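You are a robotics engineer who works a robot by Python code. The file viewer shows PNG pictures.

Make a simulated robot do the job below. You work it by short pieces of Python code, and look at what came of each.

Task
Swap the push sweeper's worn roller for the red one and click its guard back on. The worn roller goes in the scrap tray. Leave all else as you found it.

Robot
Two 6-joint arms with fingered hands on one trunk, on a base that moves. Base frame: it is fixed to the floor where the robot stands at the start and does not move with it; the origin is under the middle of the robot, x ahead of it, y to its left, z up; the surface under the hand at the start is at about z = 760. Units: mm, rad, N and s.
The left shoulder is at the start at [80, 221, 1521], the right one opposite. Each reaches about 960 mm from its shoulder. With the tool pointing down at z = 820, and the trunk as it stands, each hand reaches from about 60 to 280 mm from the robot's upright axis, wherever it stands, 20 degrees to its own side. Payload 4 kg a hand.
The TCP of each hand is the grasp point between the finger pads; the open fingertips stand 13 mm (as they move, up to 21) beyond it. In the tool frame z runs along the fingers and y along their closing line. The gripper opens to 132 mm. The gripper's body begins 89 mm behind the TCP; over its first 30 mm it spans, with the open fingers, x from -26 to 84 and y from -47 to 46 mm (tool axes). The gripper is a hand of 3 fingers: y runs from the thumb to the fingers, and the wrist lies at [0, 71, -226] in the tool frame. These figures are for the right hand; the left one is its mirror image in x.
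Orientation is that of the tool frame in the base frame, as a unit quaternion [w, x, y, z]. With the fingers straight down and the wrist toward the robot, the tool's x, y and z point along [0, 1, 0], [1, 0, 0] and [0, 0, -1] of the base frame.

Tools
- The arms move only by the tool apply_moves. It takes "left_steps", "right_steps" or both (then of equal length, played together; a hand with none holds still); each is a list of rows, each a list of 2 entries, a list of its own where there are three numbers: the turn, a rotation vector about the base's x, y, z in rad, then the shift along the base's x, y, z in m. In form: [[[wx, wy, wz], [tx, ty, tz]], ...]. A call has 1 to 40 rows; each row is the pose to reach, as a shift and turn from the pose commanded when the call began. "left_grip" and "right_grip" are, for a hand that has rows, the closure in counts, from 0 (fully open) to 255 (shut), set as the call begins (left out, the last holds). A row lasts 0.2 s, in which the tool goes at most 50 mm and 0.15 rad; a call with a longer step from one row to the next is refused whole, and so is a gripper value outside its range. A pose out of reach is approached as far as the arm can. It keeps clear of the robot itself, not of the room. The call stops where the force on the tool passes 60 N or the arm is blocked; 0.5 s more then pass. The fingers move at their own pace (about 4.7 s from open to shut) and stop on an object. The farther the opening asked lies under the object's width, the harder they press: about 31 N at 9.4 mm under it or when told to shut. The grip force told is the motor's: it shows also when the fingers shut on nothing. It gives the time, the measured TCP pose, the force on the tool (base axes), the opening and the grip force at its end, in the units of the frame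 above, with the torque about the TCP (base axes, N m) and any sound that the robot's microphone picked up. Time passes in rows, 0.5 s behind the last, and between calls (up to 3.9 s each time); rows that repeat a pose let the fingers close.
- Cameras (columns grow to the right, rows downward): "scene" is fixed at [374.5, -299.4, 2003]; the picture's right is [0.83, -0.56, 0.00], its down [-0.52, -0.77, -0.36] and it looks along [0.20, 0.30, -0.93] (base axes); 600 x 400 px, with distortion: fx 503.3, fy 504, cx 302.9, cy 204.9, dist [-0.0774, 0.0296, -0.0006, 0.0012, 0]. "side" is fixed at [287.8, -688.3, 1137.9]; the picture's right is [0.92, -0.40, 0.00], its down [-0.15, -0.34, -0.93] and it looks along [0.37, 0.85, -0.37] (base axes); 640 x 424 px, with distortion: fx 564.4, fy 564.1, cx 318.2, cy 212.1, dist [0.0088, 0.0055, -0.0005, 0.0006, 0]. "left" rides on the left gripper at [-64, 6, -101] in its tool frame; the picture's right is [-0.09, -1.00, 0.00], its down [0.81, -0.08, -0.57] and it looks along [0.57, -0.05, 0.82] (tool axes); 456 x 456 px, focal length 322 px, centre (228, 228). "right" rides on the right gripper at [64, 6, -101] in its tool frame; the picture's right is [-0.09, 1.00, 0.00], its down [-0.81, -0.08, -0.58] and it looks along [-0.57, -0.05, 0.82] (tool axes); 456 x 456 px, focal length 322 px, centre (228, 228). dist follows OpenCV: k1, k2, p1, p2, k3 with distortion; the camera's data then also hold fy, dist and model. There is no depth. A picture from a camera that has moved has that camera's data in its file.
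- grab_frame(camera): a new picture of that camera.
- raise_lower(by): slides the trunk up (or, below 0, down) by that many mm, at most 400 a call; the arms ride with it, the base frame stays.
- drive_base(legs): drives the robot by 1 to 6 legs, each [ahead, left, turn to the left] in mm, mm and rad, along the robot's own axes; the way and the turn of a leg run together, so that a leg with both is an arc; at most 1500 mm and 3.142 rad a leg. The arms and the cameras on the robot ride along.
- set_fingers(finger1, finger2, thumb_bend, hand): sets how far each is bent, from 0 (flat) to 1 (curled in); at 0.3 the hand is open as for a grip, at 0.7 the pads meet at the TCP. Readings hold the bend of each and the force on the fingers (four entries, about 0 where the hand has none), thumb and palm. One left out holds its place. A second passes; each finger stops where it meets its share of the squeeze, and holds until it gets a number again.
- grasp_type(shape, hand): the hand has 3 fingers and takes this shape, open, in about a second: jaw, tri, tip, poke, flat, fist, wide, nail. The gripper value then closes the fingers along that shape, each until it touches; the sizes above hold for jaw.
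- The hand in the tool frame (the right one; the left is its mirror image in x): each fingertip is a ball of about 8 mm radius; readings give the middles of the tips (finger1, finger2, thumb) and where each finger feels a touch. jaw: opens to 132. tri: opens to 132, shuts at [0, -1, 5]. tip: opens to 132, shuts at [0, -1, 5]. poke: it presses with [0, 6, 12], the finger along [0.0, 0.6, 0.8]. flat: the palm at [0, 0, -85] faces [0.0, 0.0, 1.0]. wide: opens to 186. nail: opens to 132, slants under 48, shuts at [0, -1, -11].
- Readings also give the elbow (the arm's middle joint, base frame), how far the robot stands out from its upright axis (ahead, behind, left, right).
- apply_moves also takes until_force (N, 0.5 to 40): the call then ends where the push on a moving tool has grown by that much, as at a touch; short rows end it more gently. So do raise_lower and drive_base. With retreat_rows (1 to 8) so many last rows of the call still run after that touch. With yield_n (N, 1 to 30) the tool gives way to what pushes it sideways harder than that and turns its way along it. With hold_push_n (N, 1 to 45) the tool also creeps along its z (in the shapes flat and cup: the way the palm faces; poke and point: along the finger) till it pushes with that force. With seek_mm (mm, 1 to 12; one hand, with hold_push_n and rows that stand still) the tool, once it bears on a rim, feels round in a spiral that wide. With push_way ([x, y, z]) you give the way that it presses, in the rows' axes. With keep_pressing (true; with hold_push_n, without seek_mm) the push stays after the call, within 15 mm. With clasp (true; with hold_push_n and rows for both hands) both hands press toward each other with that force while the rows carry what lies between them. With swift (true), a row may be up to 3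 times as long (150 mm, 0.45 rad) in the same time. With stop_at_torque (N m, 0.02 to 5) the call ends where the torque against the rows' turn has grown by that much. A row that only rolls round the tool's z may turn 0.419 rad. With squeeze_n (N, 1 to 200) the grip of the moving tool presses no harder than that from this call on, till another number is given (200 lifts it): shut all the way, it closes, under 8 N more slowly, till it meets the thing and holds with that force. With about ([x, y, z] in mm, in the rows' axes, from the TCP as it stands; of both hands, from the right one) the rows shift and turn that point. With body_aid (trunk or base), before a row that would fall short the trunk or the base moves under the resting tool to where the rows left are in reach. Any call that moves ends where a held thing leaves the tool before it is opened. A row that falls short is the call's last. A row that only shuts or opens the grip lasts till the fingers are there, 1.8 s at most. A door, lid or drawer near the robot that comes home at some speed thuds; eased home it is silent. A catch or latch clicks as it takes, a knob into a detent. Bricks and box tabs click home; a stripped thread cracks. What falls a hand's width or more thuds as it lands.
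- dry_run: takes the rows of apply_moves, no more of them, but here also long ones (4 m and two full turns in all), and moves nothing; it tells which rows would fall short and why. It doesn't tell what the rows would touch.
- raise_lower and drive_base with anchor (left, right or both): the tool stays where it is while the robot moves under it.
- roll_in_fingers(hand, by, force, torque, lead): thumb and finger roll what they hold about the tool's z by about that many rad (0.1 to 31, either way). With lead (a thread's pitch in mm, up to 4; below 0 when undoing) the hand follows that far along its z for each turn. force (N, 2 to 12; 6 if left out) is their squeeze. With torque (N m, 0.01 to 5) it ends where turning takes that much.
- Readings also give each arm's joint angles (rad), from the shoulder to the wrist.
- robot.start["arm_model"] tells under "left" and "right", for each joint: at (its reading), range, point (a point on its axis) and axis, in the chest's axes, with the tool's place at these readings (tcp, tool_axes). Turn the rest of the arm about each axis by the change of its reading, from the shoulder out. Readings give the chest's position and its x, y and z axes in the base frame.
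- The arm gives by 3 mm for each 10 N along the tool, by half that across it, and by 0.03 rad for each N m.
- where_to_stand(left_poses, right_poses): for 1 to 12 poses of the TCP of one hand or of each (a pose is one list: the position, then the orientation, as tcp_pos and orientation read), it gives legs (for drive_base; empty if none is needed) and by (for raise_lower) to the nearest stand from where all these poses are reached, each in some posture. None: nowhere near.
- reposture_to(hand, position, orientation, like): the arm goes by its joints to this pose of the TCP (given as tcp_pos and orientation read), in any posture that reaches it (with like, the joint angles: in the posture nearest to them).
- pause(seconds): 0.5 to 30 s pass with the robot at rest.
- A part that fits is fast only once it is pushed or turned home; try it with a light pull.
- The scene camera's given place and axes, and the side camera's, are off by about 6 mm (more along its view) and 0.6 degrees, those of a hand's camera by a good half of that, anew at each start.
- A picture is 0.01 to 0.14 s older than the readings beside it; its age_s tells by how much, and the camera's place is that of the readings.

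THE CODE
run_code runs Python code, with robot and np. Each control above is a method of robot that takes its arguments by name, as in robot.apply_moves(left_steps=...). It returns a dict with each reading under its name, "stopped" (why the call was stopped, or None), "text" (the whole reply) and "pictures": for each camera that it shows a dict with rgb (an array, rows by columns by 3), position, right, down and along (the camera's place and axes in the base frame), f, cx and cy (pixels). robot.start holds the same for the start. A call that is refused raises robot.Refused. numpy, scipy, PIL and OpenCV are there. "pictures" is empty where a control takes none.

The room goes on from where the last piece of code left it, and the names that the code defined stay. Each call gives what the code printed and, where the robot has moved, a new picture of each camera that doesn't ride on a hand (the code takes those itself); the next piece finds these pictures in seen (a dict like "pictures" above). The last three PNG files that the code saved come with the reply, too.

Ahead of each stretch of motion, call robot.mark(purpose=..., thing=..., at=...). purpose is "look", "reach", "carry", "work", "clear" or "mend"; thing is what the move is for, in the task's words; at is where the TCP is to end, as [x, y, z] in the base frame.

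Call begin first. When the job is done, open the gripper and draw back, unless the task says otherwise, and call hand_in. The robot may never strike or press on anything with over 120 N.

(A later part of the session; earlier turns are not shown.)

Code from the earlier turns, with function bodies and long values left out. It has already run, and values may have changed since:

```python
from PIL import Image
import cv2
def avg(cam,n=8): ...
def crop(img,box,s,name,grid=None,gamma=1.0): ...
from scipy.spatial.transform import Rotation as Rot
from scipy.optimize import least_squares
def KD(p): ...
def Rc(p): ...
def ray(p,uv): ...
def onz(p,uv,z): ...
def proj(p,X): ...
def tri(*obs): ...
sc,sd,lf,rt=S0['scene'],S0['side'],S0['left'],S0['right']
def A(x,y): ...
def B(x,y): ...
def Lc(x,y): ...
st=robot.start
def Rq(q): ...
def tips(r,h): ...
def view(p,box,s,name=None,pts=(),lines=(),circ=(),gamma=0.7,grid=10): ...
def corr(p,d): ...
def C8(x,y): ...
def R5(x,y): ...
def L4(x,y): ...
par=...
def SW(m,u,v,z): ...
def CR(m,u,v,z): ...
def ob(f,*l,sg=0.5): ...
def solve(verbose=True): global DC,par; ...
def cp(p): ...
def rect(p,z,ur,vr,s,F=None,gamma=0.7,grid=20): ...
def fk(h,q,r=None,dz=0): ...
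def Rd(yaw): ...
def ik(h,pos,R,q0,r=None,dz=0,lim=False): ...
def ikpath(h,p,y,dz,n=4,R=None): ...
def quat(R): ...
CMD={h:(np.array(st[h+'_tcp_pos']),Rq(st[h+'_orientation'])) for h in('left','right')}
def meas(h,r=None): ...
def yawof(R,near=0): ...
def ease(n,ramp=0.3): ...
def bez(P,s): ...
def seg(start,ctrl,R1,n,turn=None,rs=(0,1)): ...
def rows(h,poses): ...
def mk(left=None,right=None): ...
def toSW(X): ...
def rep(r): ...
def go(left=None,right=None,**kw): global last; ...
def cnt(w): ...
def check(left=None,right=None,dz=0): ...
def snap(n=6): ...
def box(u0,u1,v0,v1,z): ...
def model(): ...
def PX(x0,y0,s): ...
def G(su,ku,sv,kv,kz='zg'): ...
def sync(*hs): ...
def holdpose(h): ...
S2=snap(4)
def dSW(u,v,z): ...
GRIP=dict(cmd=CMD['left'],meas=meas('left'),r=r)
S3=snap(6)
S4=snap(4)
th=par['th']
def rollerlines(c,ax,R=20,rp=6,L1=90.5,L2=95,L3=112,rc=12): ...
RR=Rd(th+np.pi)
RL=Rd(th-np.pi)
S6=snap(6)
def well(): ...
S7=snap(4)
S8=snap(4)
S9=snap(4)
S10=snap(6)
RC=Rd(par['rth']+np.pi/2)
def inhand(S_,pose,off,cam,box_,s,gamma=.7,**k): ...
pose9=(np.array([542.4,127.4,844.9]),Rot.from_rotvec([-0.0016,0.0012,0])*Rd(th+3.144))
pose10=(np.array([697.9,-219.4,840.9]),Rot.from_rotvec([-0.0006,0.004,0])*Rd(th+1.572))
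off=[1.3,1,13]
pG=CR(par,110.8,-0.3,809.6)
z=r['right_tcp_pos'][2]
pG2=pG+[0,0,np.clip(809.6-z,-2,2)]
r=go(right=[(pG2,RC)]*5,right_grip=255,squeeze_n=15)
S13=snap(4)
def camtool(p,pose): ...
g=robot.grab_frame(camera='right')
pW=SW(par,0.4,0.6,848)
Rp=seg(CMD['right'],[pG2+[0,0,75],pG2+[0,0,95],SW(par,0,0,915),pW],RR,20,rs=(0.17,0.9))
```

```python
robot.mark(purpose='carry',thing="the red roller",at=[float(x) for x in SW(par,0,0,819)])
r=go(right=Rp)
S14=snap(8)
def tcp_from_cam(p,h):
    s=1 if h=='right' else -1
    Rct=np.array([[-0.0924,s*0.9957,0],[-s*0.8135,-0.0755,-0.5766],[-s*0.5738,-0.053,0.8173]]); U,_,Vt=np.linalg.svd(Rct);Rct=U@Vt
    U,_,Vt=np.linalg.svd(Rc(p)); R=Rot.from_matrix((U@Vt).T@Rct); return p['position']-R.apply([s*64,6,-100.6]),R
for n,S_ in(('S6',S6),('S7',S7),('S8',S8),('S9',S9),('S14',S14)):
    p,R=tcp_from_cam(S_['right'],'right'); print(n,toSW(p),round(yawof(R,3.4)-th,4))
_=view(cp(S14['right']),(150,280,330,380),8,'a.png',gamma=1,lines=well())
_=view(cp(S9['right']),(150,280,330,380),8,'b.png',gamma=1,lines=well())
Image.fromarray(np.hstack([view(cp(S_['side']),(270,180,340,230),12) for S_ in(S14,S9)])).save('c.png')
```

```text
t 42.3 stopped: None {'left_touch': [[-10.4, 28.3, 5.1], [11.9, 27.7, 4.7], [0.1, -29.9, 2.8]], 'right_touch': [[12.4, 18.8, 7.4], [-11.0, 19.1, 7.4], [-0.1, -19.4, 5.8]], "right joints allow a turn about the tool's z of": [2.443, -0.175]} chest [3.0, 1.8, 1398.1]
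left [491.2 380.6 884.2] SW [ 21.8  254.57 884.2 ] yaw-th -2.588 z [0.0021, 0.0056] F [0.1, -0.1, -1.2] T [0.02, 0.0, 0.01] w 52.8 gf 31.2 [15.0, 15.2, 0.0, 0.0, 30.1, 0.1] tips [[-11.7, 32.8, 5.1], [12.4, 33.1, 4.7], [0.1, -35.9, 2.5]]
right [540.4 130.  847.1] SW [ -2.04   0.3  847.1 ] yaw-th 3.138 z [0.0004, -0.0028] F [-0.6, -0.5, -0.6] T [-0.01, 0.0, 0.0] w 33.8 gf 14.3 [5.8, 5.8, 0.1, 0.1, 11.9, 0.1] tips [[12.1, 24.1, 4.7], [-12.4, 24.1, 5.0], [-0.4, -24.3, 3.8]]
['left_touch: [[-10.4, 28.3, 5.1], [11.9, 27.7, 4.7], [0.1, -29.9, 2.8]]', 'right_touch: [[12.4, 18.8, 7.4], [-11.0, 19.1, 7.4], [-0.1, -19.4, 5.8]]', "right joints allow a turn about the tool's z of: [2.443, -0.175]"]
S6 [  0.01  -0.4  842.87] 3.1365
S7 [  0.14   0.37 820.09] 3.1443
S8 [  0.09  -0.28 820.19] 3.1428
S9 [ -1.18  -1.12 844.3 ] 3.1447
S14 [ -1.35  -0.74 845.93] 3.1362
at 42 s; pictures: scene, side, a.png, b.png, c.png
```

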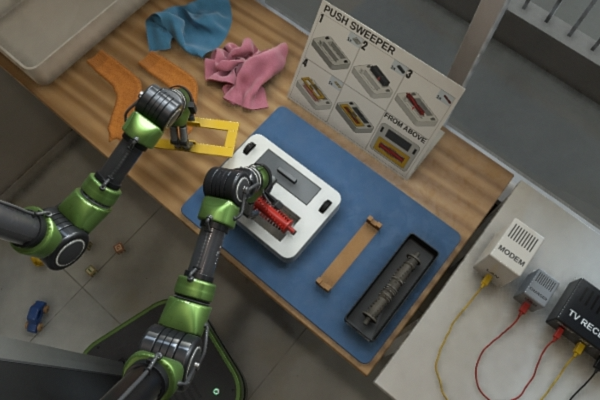

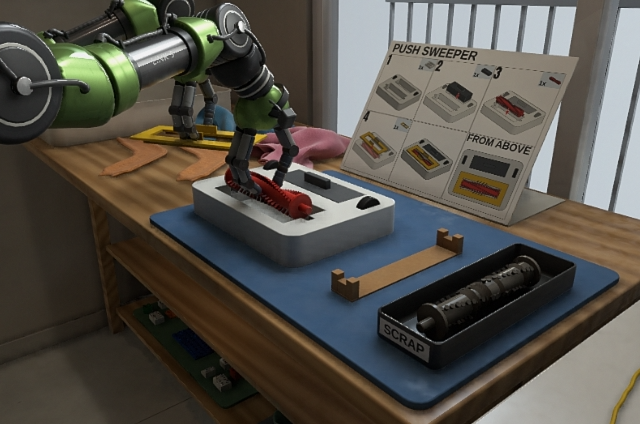

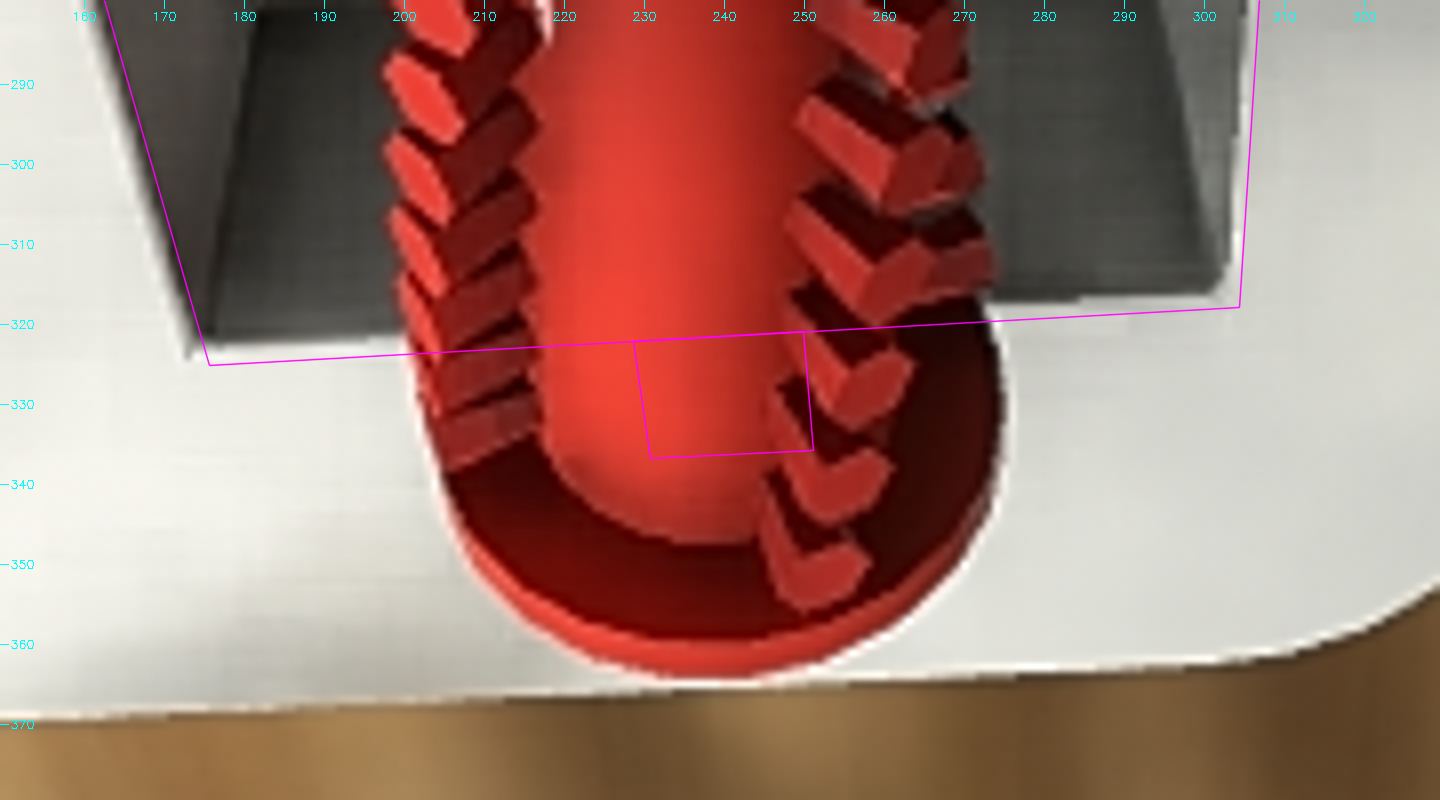

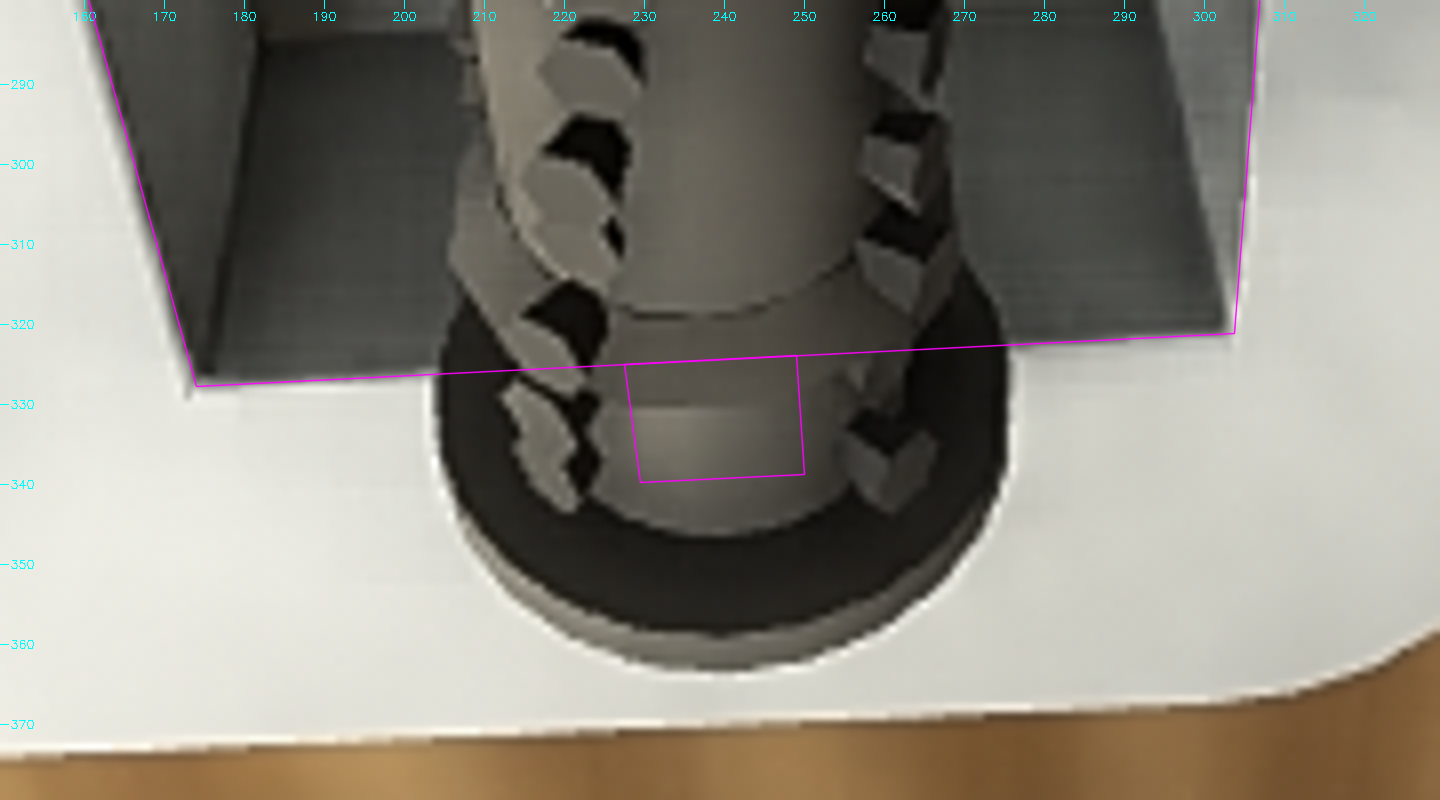

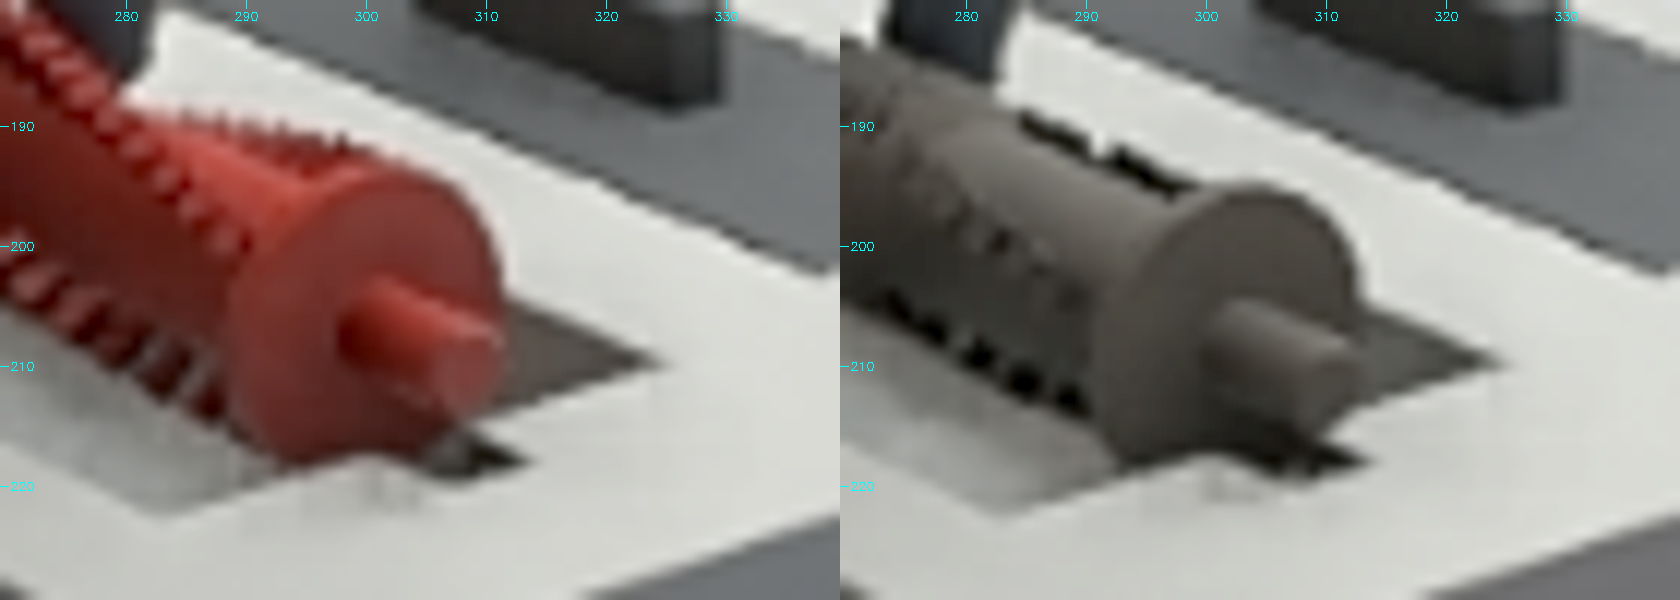

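```python
from scipy.ndimage import map_coordinates, gaussian_filter1d
def edgepts(p,q,curves,W=5,thr=6,chan=None):
    img=p['rgb'].astype(float); out=[]
    for ci,Cv in enumerate(curves):
        Cv=np.array(Cv); ok=((Cv-q['position'])@q['along'])>20; uv=proj(q,Cv); T=np.gradient(uv,axis=0); T/=np.linalg.norm(T,axis=1)[:,None]+1e-9; N=np.stack([-T[:,1],T[:,0]],1)
        ts=np.arange(-W,W+.01,.25)
        for i in range(len(Cv)):
            if not ok[i] or uv[i].min()<W+2 or uv[i][0]>img.shape[1]-W-3 or uv[i][1]>img.shape[0]-W-3: continue
            pp=uv[i]+ts[:,None]*N[i]
            prof=np.mean([np.stack([map_coordinates(img[...,c],(pp+k*T[i]).T[::-1],order=1) for c in range(3)],1) for k in(-1,0,1)],0)
            if chan is not None: prof=(prof@np.array(chan))[:,None]
            g=np.linalg.norm(gaussian_filter1d(prof,3,axis=0,order=1,mode='nearest'),axis=1)*4; j=g.argmax()
            if g[j]<thr or j<2 or j>len(ts)-3: continue
            dj=.5*(g[j-1]-g[j+1])/(g[j-1]-2*g[j]+g[j+1]); out.append((ci,i,uv[i]+(ts[j]+.25*dj)*N[i],N[i]))
    return out
def line(a,b,n=30): return np.linspace(SW(par,*a),SW(par,*b),n)
zb=par['zb']
def sweeper_edges(e=None):
    e=np.zeros(10) if e is None else e
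    return [line((40+e[0],-92,zb),(40+e[0],92,zb),60),line((-40+e[1],-92,zb),(-40+e[1],92,zb),60),line((-36,100+e[2],zb),(36,100+e[2],zb)),line((-40,150.5+e[3],zb),(125,150.5+e[3],zb),50),
      line((-65+e[4],-120,zb),(-65+e[4],120,zb),60),line((75+e[5],-85,zb),(75+e[5],85,zb),50),line((80,90+e[6],zb),(130,90+e[6],zb),15),line((-36,100+e[7],782),(36,100+e[7],782)),line((-40,-150.5+e[8],zb),(125,-150.5+e[8],zb),50),line((80,-90+e[9],zb),(130,-90+e[9],zb),15)]
def fitcam(p,curves,mask=None,W=4):
    q0=cp(p); q=q0
    for it in range(2):
        E=[x for x in edgepts(p,q,curves,W=W if it==0 else 2.5) if mask is None or mask(x[2])]
        X=np.array([curves[c][i] for c,i,_,_ in E]);U=np.array([x[2] for x in E]);N=np.array([x[3] for x in E])
        s=least_squares(lambda d:np.r_[((proj(corr(q0,d),X)-U)*N).sum(1)/0.5,d[:3]/1.0*2,d[3:]/0.003*2],np.zeros(6),loss='cauchy',f_scale=1.5,x_scale=[1,1,1,.005,.005,.005]); q=corr(q0,s.x)
    res=((proj(q,X)-U)*N).sum(1); return q,E,res
def show(p,E,s=2,gamma=.9):
    a=view(cp(p),(0,0,456,456),s,grid=None,gamma=gamma)
    for x in E: cv2.circle(a,(int((x[2][0]+.5)*s),int((x[2][1]+.5)*s)),1,(0,255,0),-1)
    return a
M=np.ones((456,456),np.uint8)
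for poly in [[(0,248),(60,245),(150,175),(190,190),(185,220),(130,275),(85,335),(105,400),(110,456),(0,456)],[(262,138),(456,150),(456,456),(350,456),(362,310),(315,262),(262,235)],[(135,0),(280,0),(280,370),(200,370)]]: cv2.fillPoly(M,[np.array(poly)],0)
mR=lambda uv:M[int(uv[1]),int(uv[0])]>0
Q={};ims=[]
for n,S_ in(('S8',S8),('S9',S9),('S14',S14)):
    q,E,res=fitcam(S_['right'],sweeper_edges(),mR); Q[n]=q
    p,R=tcp_from_cam(q,'right'); print(n,toSW(p),round(yawof(R,3.4)-th,4),np.round(R.apply([0,0,1]),4).tolist(),{c:(sum(x[0]==c for x in E),round(float(np.median([r_ for x,r_ in zip(E,res) if x[0]==c])),2)) for c in set(x[0] for x in E)})
    ims.append(show(S_['right'],E))
Image.fromarray(np.hstack([ims[0],ims[2]])).save('a.png')
```

```text
S8 [ -1.2    3.21 822.34] 3.1516 [0.0056, -0.0007, -1.0] {0: (39, -0.52), 1: (30, 0.39), 2: (12, 0.34), 3: (39, -0.11), 4: (13, -1.47), 5: (15, 1.66), 6: (1, 0.69), 7: (4, -0.07)}
S9 [ -2.15   0.39 848.56] 3.1512 [0.0078, -0.0049, -1.0] {0: (38, -1.22), 1: (29, 1.12), 2: (7, 0.49), 3: (29, -0.11), 4: (22, -0.25), 5: (25, 0.42), 6: (2, 1.04), 7: (2, -0.18)}
S14 [ -3.22   2.11 850.47] 3.1444 [0.0078, -0.0012, -1.0] {0: (38, -0.54), 1: (29, 1.06), 2: (8, 0.21), 3: (24, -0.13), 4: (18, -0.31), 5: (24, 1.32), 6: (2, 0.65), 7: (2, -0.39)}
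at 42 s; pictures: a.png
```

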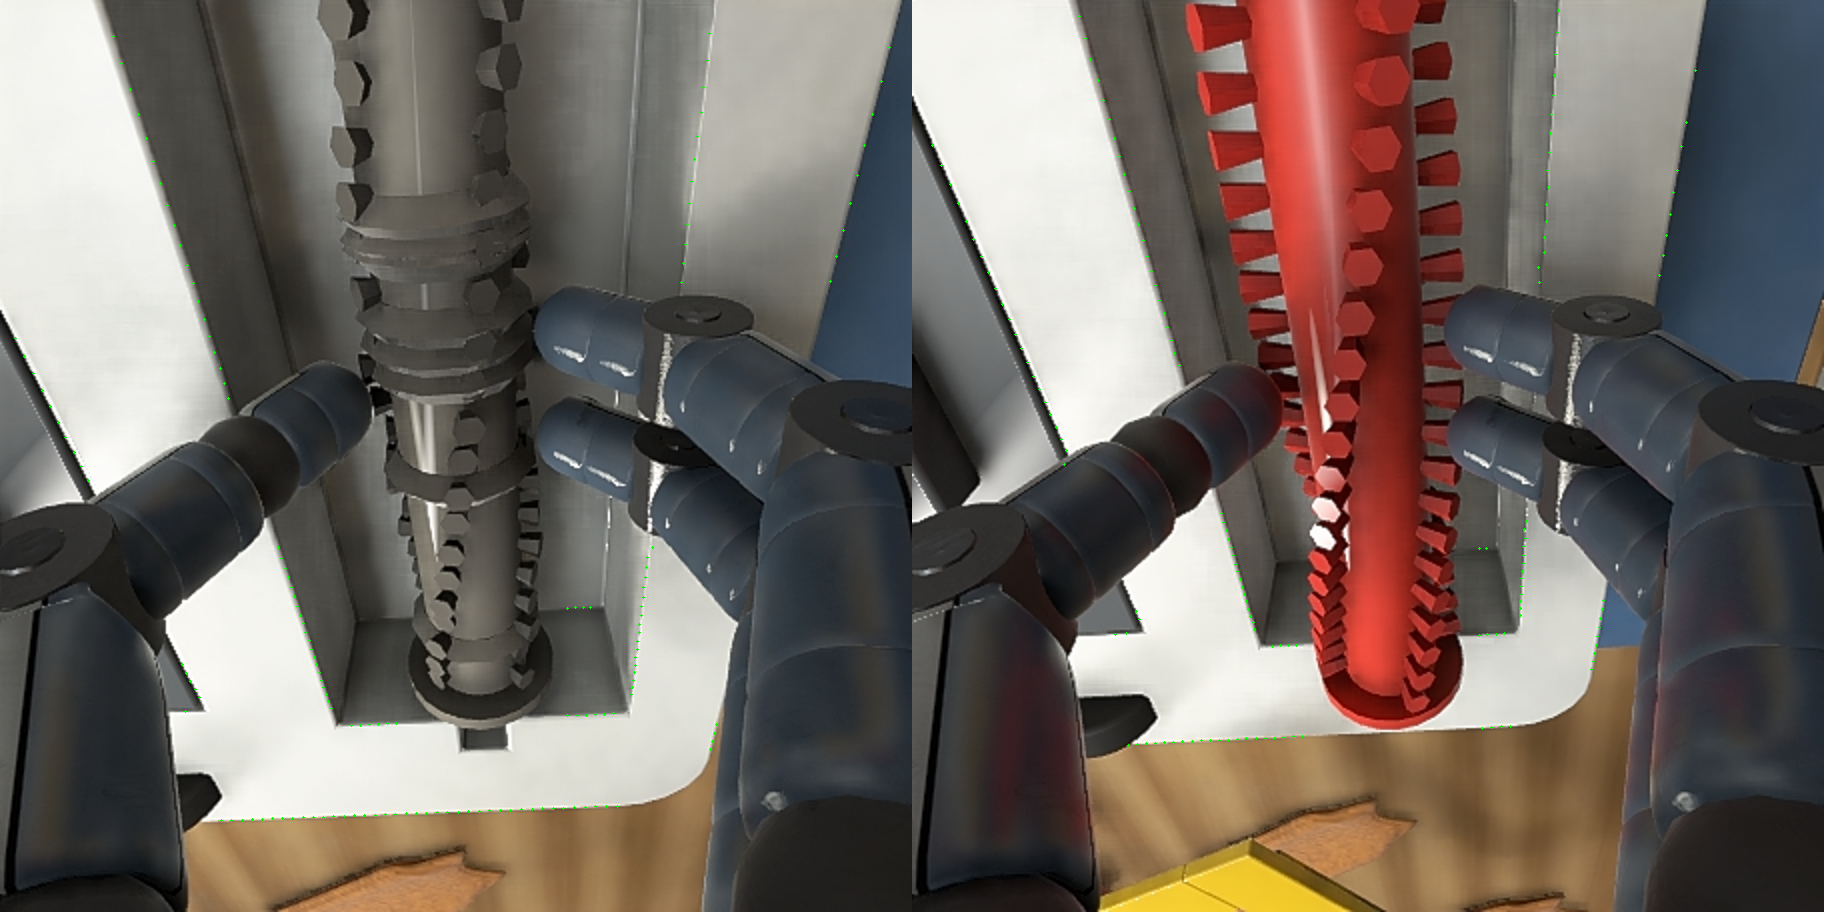

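```python
eS=np.array([-0.6,0.6,-0.3,0,1.3,0.3,0,0,0,0.])
for n,S_ in(('S8',S8),('S14',S14)):
    q,E,res=fitcam(S_['right'],sweeper_edges(eS),mR); Q[n]=q
    p,R=tcp_from_cam(q,'right'); p0,R0_=tcp_from_cam(cp(S_['right']),'right'); print(n,toSW(p),toSW(p0),round(yawof(R,3.4)-th,4),{c:(sum(x[0]==c for x in E),round(float(np.median([r_ for x,r_ in zip(E,res) if x[0]==c])),2)) for c in set(x[0] for x in E)})
def roller_curves(q,x):
    c=SW(par,x[0],x[1],x[2]); ax=dSW(-x[3],1,0); ax/=np.linalg.norm(ax); rc=x[4]
    w=q['position']-c; w-=ax*(w@ax); D=np.linalg.norm(w); w/=D; s=np.cross(ax,w); k=rc/D
    out=[np.linspace(c-70*ax,c+10*ax,120)+rc*(k*w+sg*np.sqrt(1-k*k)*s) for sg in(1,-1)]
    out.append(np.array([c+94*ax+20*(np.cos(t)*w+np.sin(t)*s) for t in np.linspace(-1.3,1.3,40)])); return out
def fitroller(p,q,x0):
    x=np.array(x0,float)
    for W in(5,2.5):
        E=edgepts(p,q,roller_curves(q,x),W=W,thr=15,chan=[1,-1,0]);U=np.array([e[2] for e in E]);N=np.array([e[3] for e in E])
        def f(y):
            Cv=roller_curves(q,y); return np.r_[((proj(q,np.array([Cv[c][i] for c,i,_,_ in E]))-U)*N).sum(1)/.4,(y[2]-x0[2])/.1]
        x=least_squares(f,x,loss='cauchy',x_scale=[1,1,1,.01,1]).x
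    return x,E
z14=tcp_from_cam(S14['right'],'right')[0][2]+(Q['S14']['position']-cp(S14['right'])['position'])[2]
x,E=fitroller(S14['right'],Q['S14'],[-1,0,z14-13.5,0,12.3]); print(z14,np.round(x,4).tolist(),len(E))
Image.fromarray(show(S14['right'],E)).save('a.png')
```

```text
S8 [ -1.07   6.64 820.63] [ -0.75   3.07 823.01] 3.1523 {0: (39, -0.15), 1: (29, 0.32), 2: (12, 1.48), 3: (39, -0.19), 4: (13, -0.67), 5: (11, -0.25), 7: (5, 1.68)}
S14 [ -2.87   6.43 847.86] [ -2.16   2.61 848.75] 3.1449 {0: (38, -0.16), 1: (28, 0.62), 2: (8, 1.72), 3: (24, -0.26), 4: (21, -0.48), 5: (21, 0.17), 6: (2, 1.75), 7: (2, 1.7)}
844.9570668430141 [-1.3785, 3.9409, 831.4787, -0.004, 12.5446] 105
at 42 s; pictures: a.png
```

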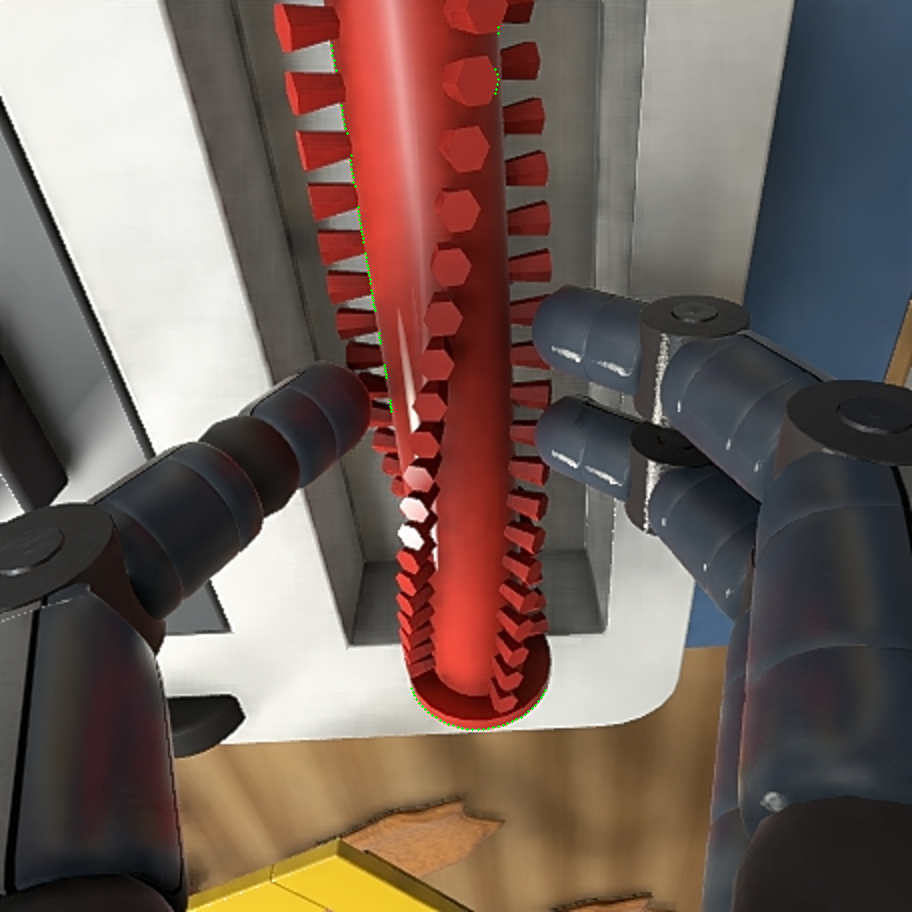

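```python
c0=CMD['right'][0]; RR2=Rot.from_rotvec([0,0,0.005])*CMD['right'][1]
Rp=[(c0+dSW(1.3,0.4,-d),RR2) for d in(1.5,4,7,11,15,19,23,26,28.5,30)]
r=go(right=Rp,until_force=4)
S15=snap(6)
p,R=tcp_from_cam(S15['right'],'right'); print(toSW(p),round(yawof(R,3.4)-th,4))
Image.fromarray(np.hstack([view(cp(S_['right']),(150,280,330,420),5,gamma=1) for S_ in(S15,S8)])).save('a.png')
Image.fromarray(np.vstack([view(cp(S_['side']),(205,165,340,230),9) for S_ in(S15,S8)])).save('c.png')
```

```text
t 45.1 stopped: stopped in row 10 (right hand): the force on the tool changed by as much as was asked; the commanded pose now lies on the row's line, as far along as the tool got {'left_touch': [[-11.1, 28.2, 5.2], [12.2, 28.2, 5.3], [-0.3, -30.0, 3.1]], 'right_touch': [[12.1, 17.7, 6.8], [-10.4, 18.9, 7.3], [0.3, -18.1, 5.9]], "right joints allow a turn about the tool's z of": [1.92, -0.175], 'stopped in row 10 (right hand)': "the force on the tool changed by as much as was asked; the commanded pose now lies on the row's line, as far along as the tool got"} chest [2.7, 1.7, 1398.1]
left [491.2 380.6 884.3] SW [ 21.8  254.57 884.3 ] yaw-th -2.588 z [0.0021, 0.0056] F [0.0, 0.9, 0.0] T [-0.02, 0.02, 0.02] w 52.8 gf 31.5 [15.0, 15.2, 0.0, 0.1, 30.1, 0.0] tips [[-11.7, 32.8, 5.1], [12.4, 33.1, 4.7], [0.1, -35.9, 2.5]]
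right [542.6 131.7 819.9] SW [  0.55   1.31 819.9 ] yaw-th 3.145 z [-0.0012, -0.0016] F [-1.2, -0.7, 0.2] T [0.01, 0.03, -0.01] w 33.8 gf 15.0 [6.5, 6.2, 0.0, 0.0, 11.6, 0.0] tips [[12.1, 24.1, 4.7], [-12.4, 24.1, 5.0], [-0.4, -24.3, 3.8]]
['left_touch: [[-11.1, 28.2, 5.2], [12.2, 28.2, 5.3], [-0.3, -30.0, 3.1]]', 'right_touch: [[12.1, 17.7, 6.8], [-10.4, 18.9, 7.3], [0.3, -18.1, 5.9]]', "right joints allow a turn about the tool's z of: [1.92, -0.175]", "stopped in row 10 (right hand): the force on the tool changed by as much as was asked; the commanded pose now lies on the row's line, as far along as the tool got"]
[ -0.59   0.57 819.05] 3.1444
at 45 s; pictures: scene, side, a.png, c.png
```

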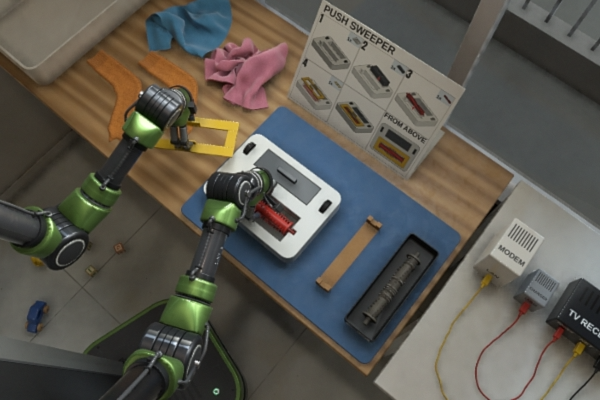

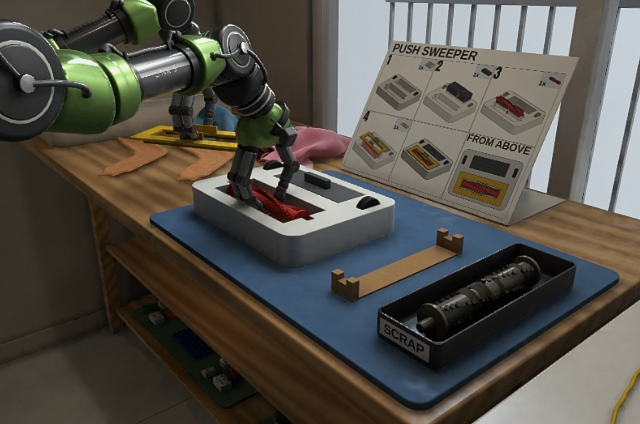

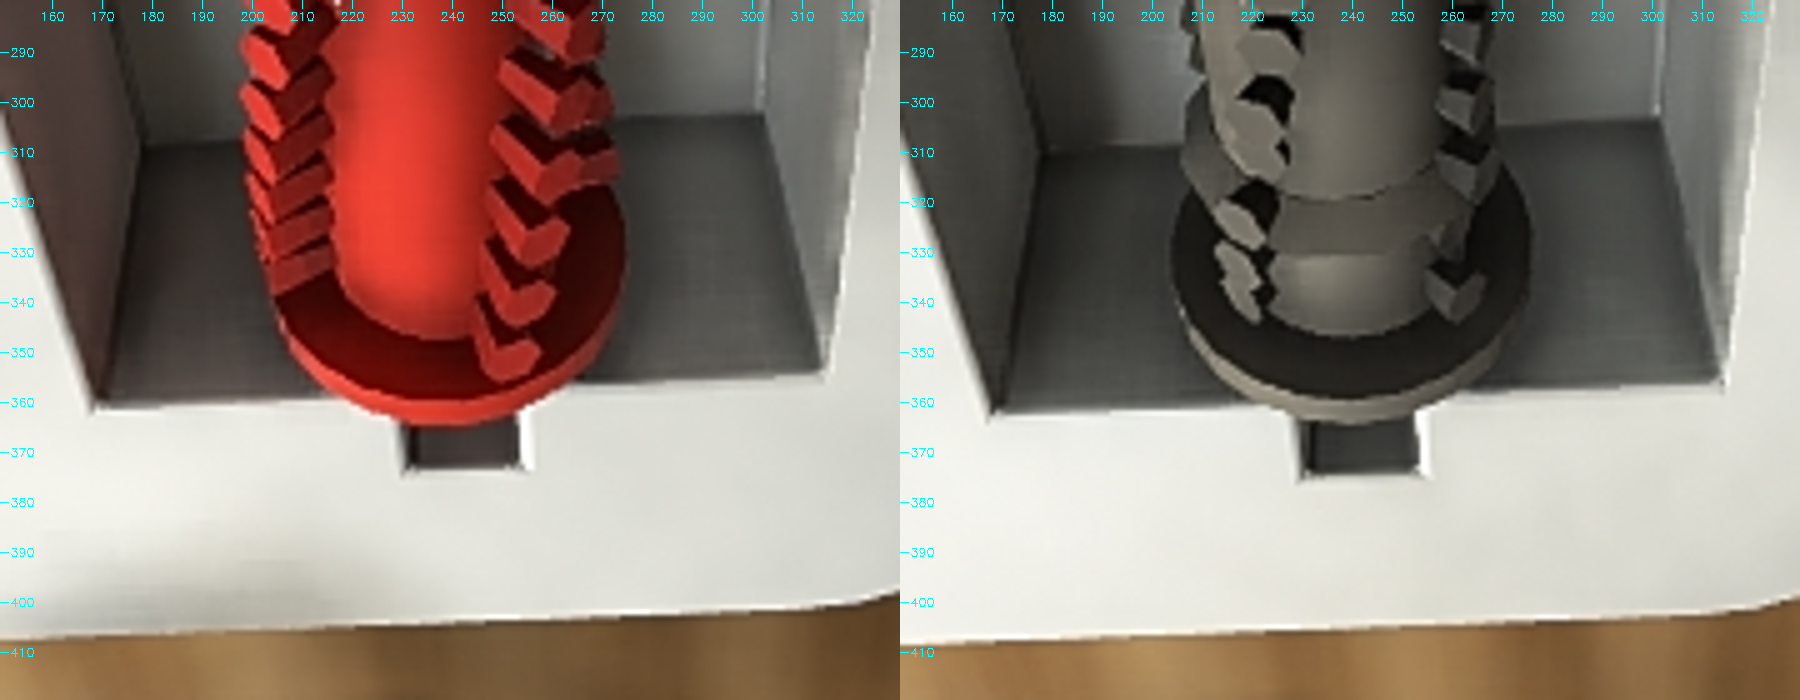

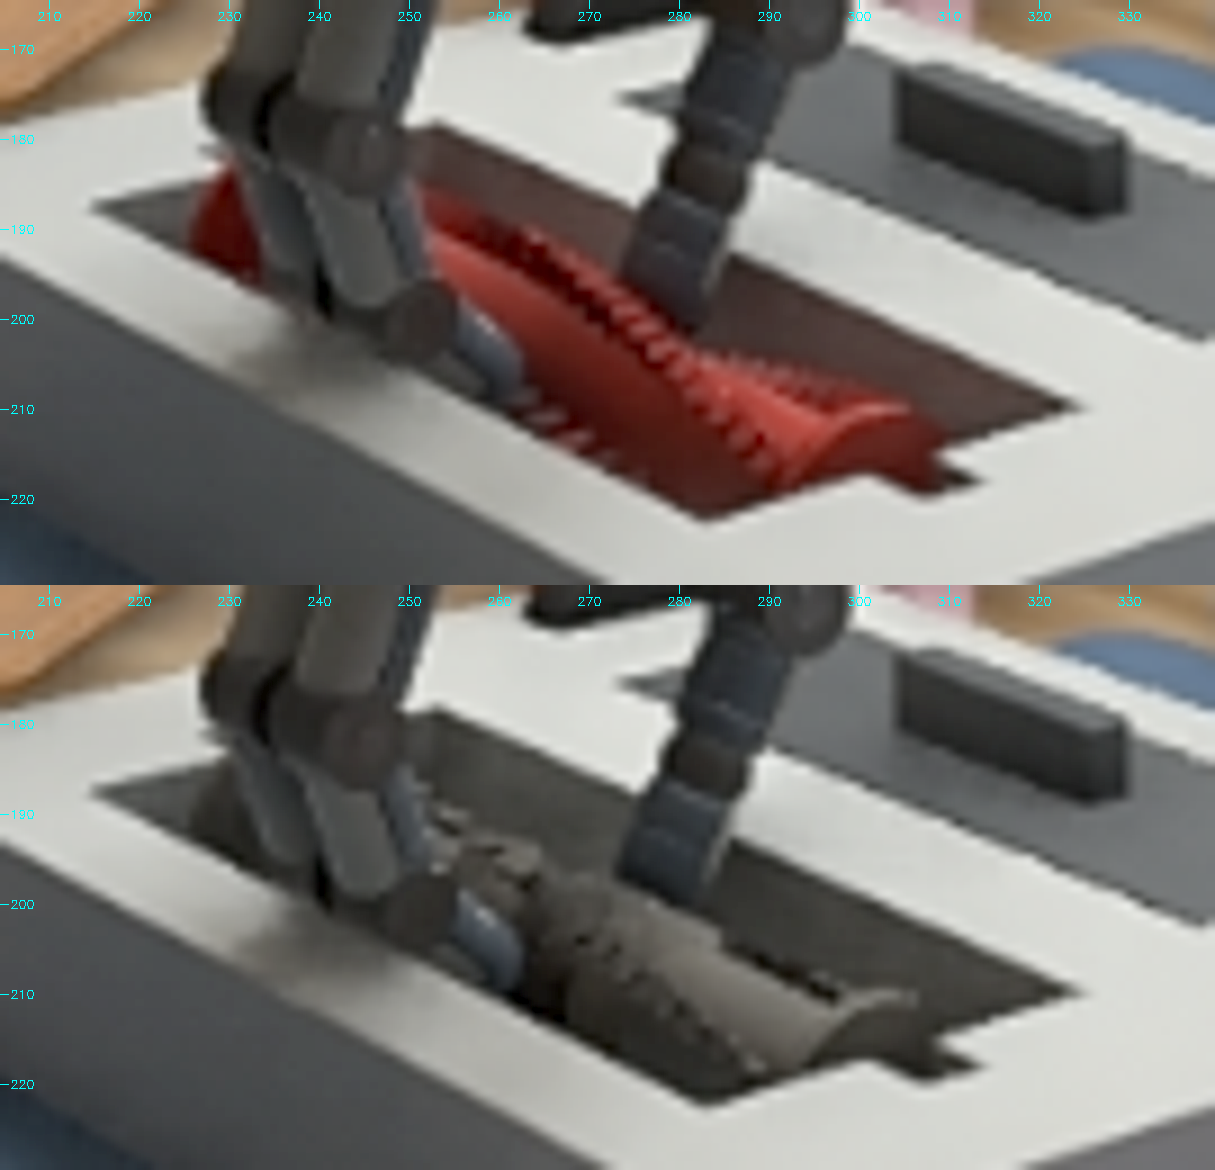

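```python
pE=SW(par,0,-245,900); RE=Rd(th+np.pi-0.55)
robot.mark(purpose='clear',thing="the red roller",at=[float(x) for x in pE])
r=go(right=[(CMD['right'][0]+dSW(0.4,0,0.3),CMD['right'][1])]*2,right_grip=cnt(38))
pg0=GRIP['cmd'][0]; print('grip cmd',toSW(pg0),toSW(tcp_from_cam(S3['left'],'left')[0]),toSW(tcp_from_cam(S4['left'],'left')[0]))
Rp=seg(CMD['right'],[CMD['right'][0]+[0,0,70],SW(par,0,-20,900),pE],RE,13,rs=(0.15,1))
Lp=[CMD['left']]*5+seg(CMD['left'],[SW(par,0,20,888),pg0+[0,0,19]],RL,13,rs=(0,0.9))
check(Lp,Rp)
```

```text
t 45.8 stopped: None {'left_touch': [[-11.2, 28.0, 5.7], [12.0, 27.9, 5.3], [0.2, -30.1, 3.2]], 'right_touch': [[12.0, 22.7, 6.9], [-12.0, 28.3, 4.8], None], "right joints allow a turn about the tool's z of": [1.92, -0.175]} chest [2.9, 1.7, 1398.1]
left [491.2 380.6 884.2] SW [ 21.8  254.57 884.2 ] yaw-th -2.588 z [0.0014, 0.0037] F [-0.5, 0.9, 0.1] T [0.02, 0.0, -0.01] w 52.8 gf 31.0 [15.0, 15.2, 0.1, 0.0, 30.1, 0.0] tips [[-11.7, 32.8, 5.1], [12.4, 33.1, 4.7], [0.1, -35.9, 2.5]]
right [543.1 131.8 820.1] SW [  1.06   1.26 820.1 ] yaw-th 3.145 z [0.0016, -0.0012] F [-1.4, 0.4, 0.9] T [0.02, 0.0, 0.0] w 37.8 gf 0.0 [0.5, 0.9, 0.0, 0.0, 0.2, 0.0] tips [[11.9, 25.8, 5.6], [-12.3, 26.5, 4.5], [0.5, -25.8, 4.0]]
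['left_touch: [[-11.2, 28.0, 5.7], [12.0, 27.9, 5.3], [0.2, -30.1, 3.2]]', 'right_touch: [[12.0, 22.7, 6.9], [-12.0, 28.3, 4.8], -]', "right joints allow a turn about the tool's z of: [1.92, -0.175]"]
grip cmd [  0.3    0.74 839.  ] [ -1.35  -0.04 840.  ] [ -2.08  -0.65 856.81]
left min margin 0.37 at 14 err 0.0 max step [25.464, 0.06] q end [-0.27  0.09  0.    1.75 -0.37 -1.25 -2.57]
right min margin 0.29 at 2 err 0.0 max step [28.69, 0.064] q end [-0.28  0.3   0.    1.59 -0.35 -1.29 -2.61]
arm-arm dist [221, 220, 225, 242, 265, 285, 297, 303, 306, 309, 308, 301, 285, 264, 244, 226, 214, 211]
every row is in reach
left fingertips at the last pose, as now bent (base frame): [[508.0, 132.0, 854.0], [515.0, 109.0, 854.0], [578.0, 140.0, 856.0]]
right fingertips at the last pose, as now bent (base frame): [[584.0, -110.0, 895.0], [590.0, -87.0, 895.0], [637.0, -112.0, 897.0]]
at 46 s; pictures: scene, side
```

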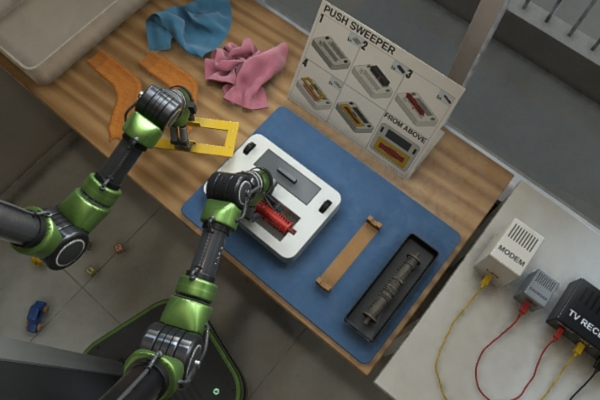

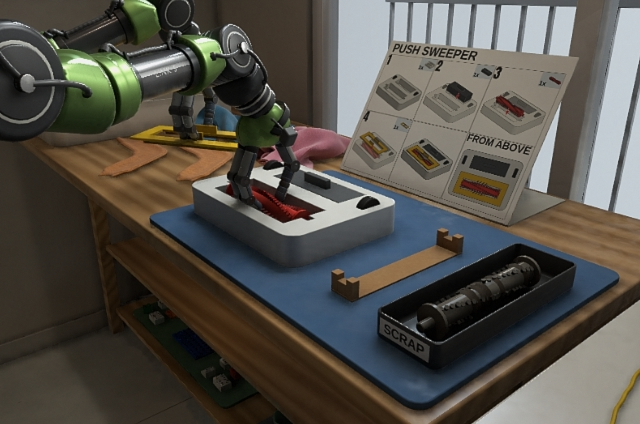

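```python
Lp=[CMD['left']]*5+seg(CMD['left'],[SW(par,0,20,888),SW(par,-2,0.4,856)],RL,13,rs=(0,0.9))
robot.mark(purpose='carry',thing="the sweeper's guard",at=[float(x) for x in SW(par,-1,0,840)])
r=go(Lp,Rp)
S16=snap(8)
for n,S_ in(('S2',S2),('S3',S3),('S4',S4),('S16',S16)):
    p,R=tcp_from_cam(S_['left'],'left'); print(n,toSW(p),round(yawof(R,-2.9)-th,4))
Image.fromarray(np.hstack([view(cp(S_['left']),(0,0,456,456),2,gamma=.9,grid=50,lines=well()) for S_ in(S16,S4)])).save('a.png')
_=view(cp(S16['right']),(0,0,456,456),2.5,'b.png',gamma=.9,grid=50,lines=well())
Image.fromarray(np.vstack([view(cp(S_['side']),(190,155,350,235),8) for S_ in(S16,S4)])).save('c.png')
```

```text
t 50.0 stopped: None {'left_touch': [[-10.9, 28.1, 4.8], [11.7, 28.5, 4.3], [0.4, -30.1, 3.4]], "left joints allow a turn about the tool's z of": [0.349, -1.396], "right joints allow a turn about the tool's z of": [1.396, -0.349]} chest [3.4, 0.2, 1398.2]
left [541.8 128.1 856. ] SW [ -1.23  -1.92 856.  ] yaw-th -3.138 z [0.0068, 0.0024] F [0.6, -0.4, -0.4] T [0.0, -0.03, -0.02] w 52.8 gf 31.0 [15.1, 15.3, 0.1, 0.0, 30.0, 0.1] tips [[-11.7, 32.8, 5.1], [12.4, 33.1, 4.7], [0.1, -35.9, 2.5]]
right [ 611.2 -106.4  900.9] SW [  -1.13 -246.47  900.9 ] yaw-th 2.596 z [0.0052, -0.0035] F [1.2, 0.0, 0.4] T [0.0, 0.01, -0.02] w 37.5 gf 0.1 [0.1, 0.1, 0.0, 0.1, 0.1, 0.1] tips [[12.4, 27.0, 5.0], [-11.8, 26.7, 5.2], [0.1, -28.1, 4.0]]
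['left_touch: [[-10.9, 28.1, 4.8], [11.7, 28.5, 4.3], [0.4, -30.1, 3.4]]', "left joints allow a turn about the tool's z of: [0.349, -1.396]", "right joints allow a turn about the tool's z of: [1.396, -0.349]"]
S2 [ -2.8   -0.63 841.05] -3.1389
S3 [ -1.35  -0.04 840.  ] -3.1402
S4 [ -2.08  -0.65 856.81] -3.1406
S16 [ -2.55  -0.38 854.8 ] -3.1367
at 50 s; pictures: scene, side, a.png, b.png, c.png
```

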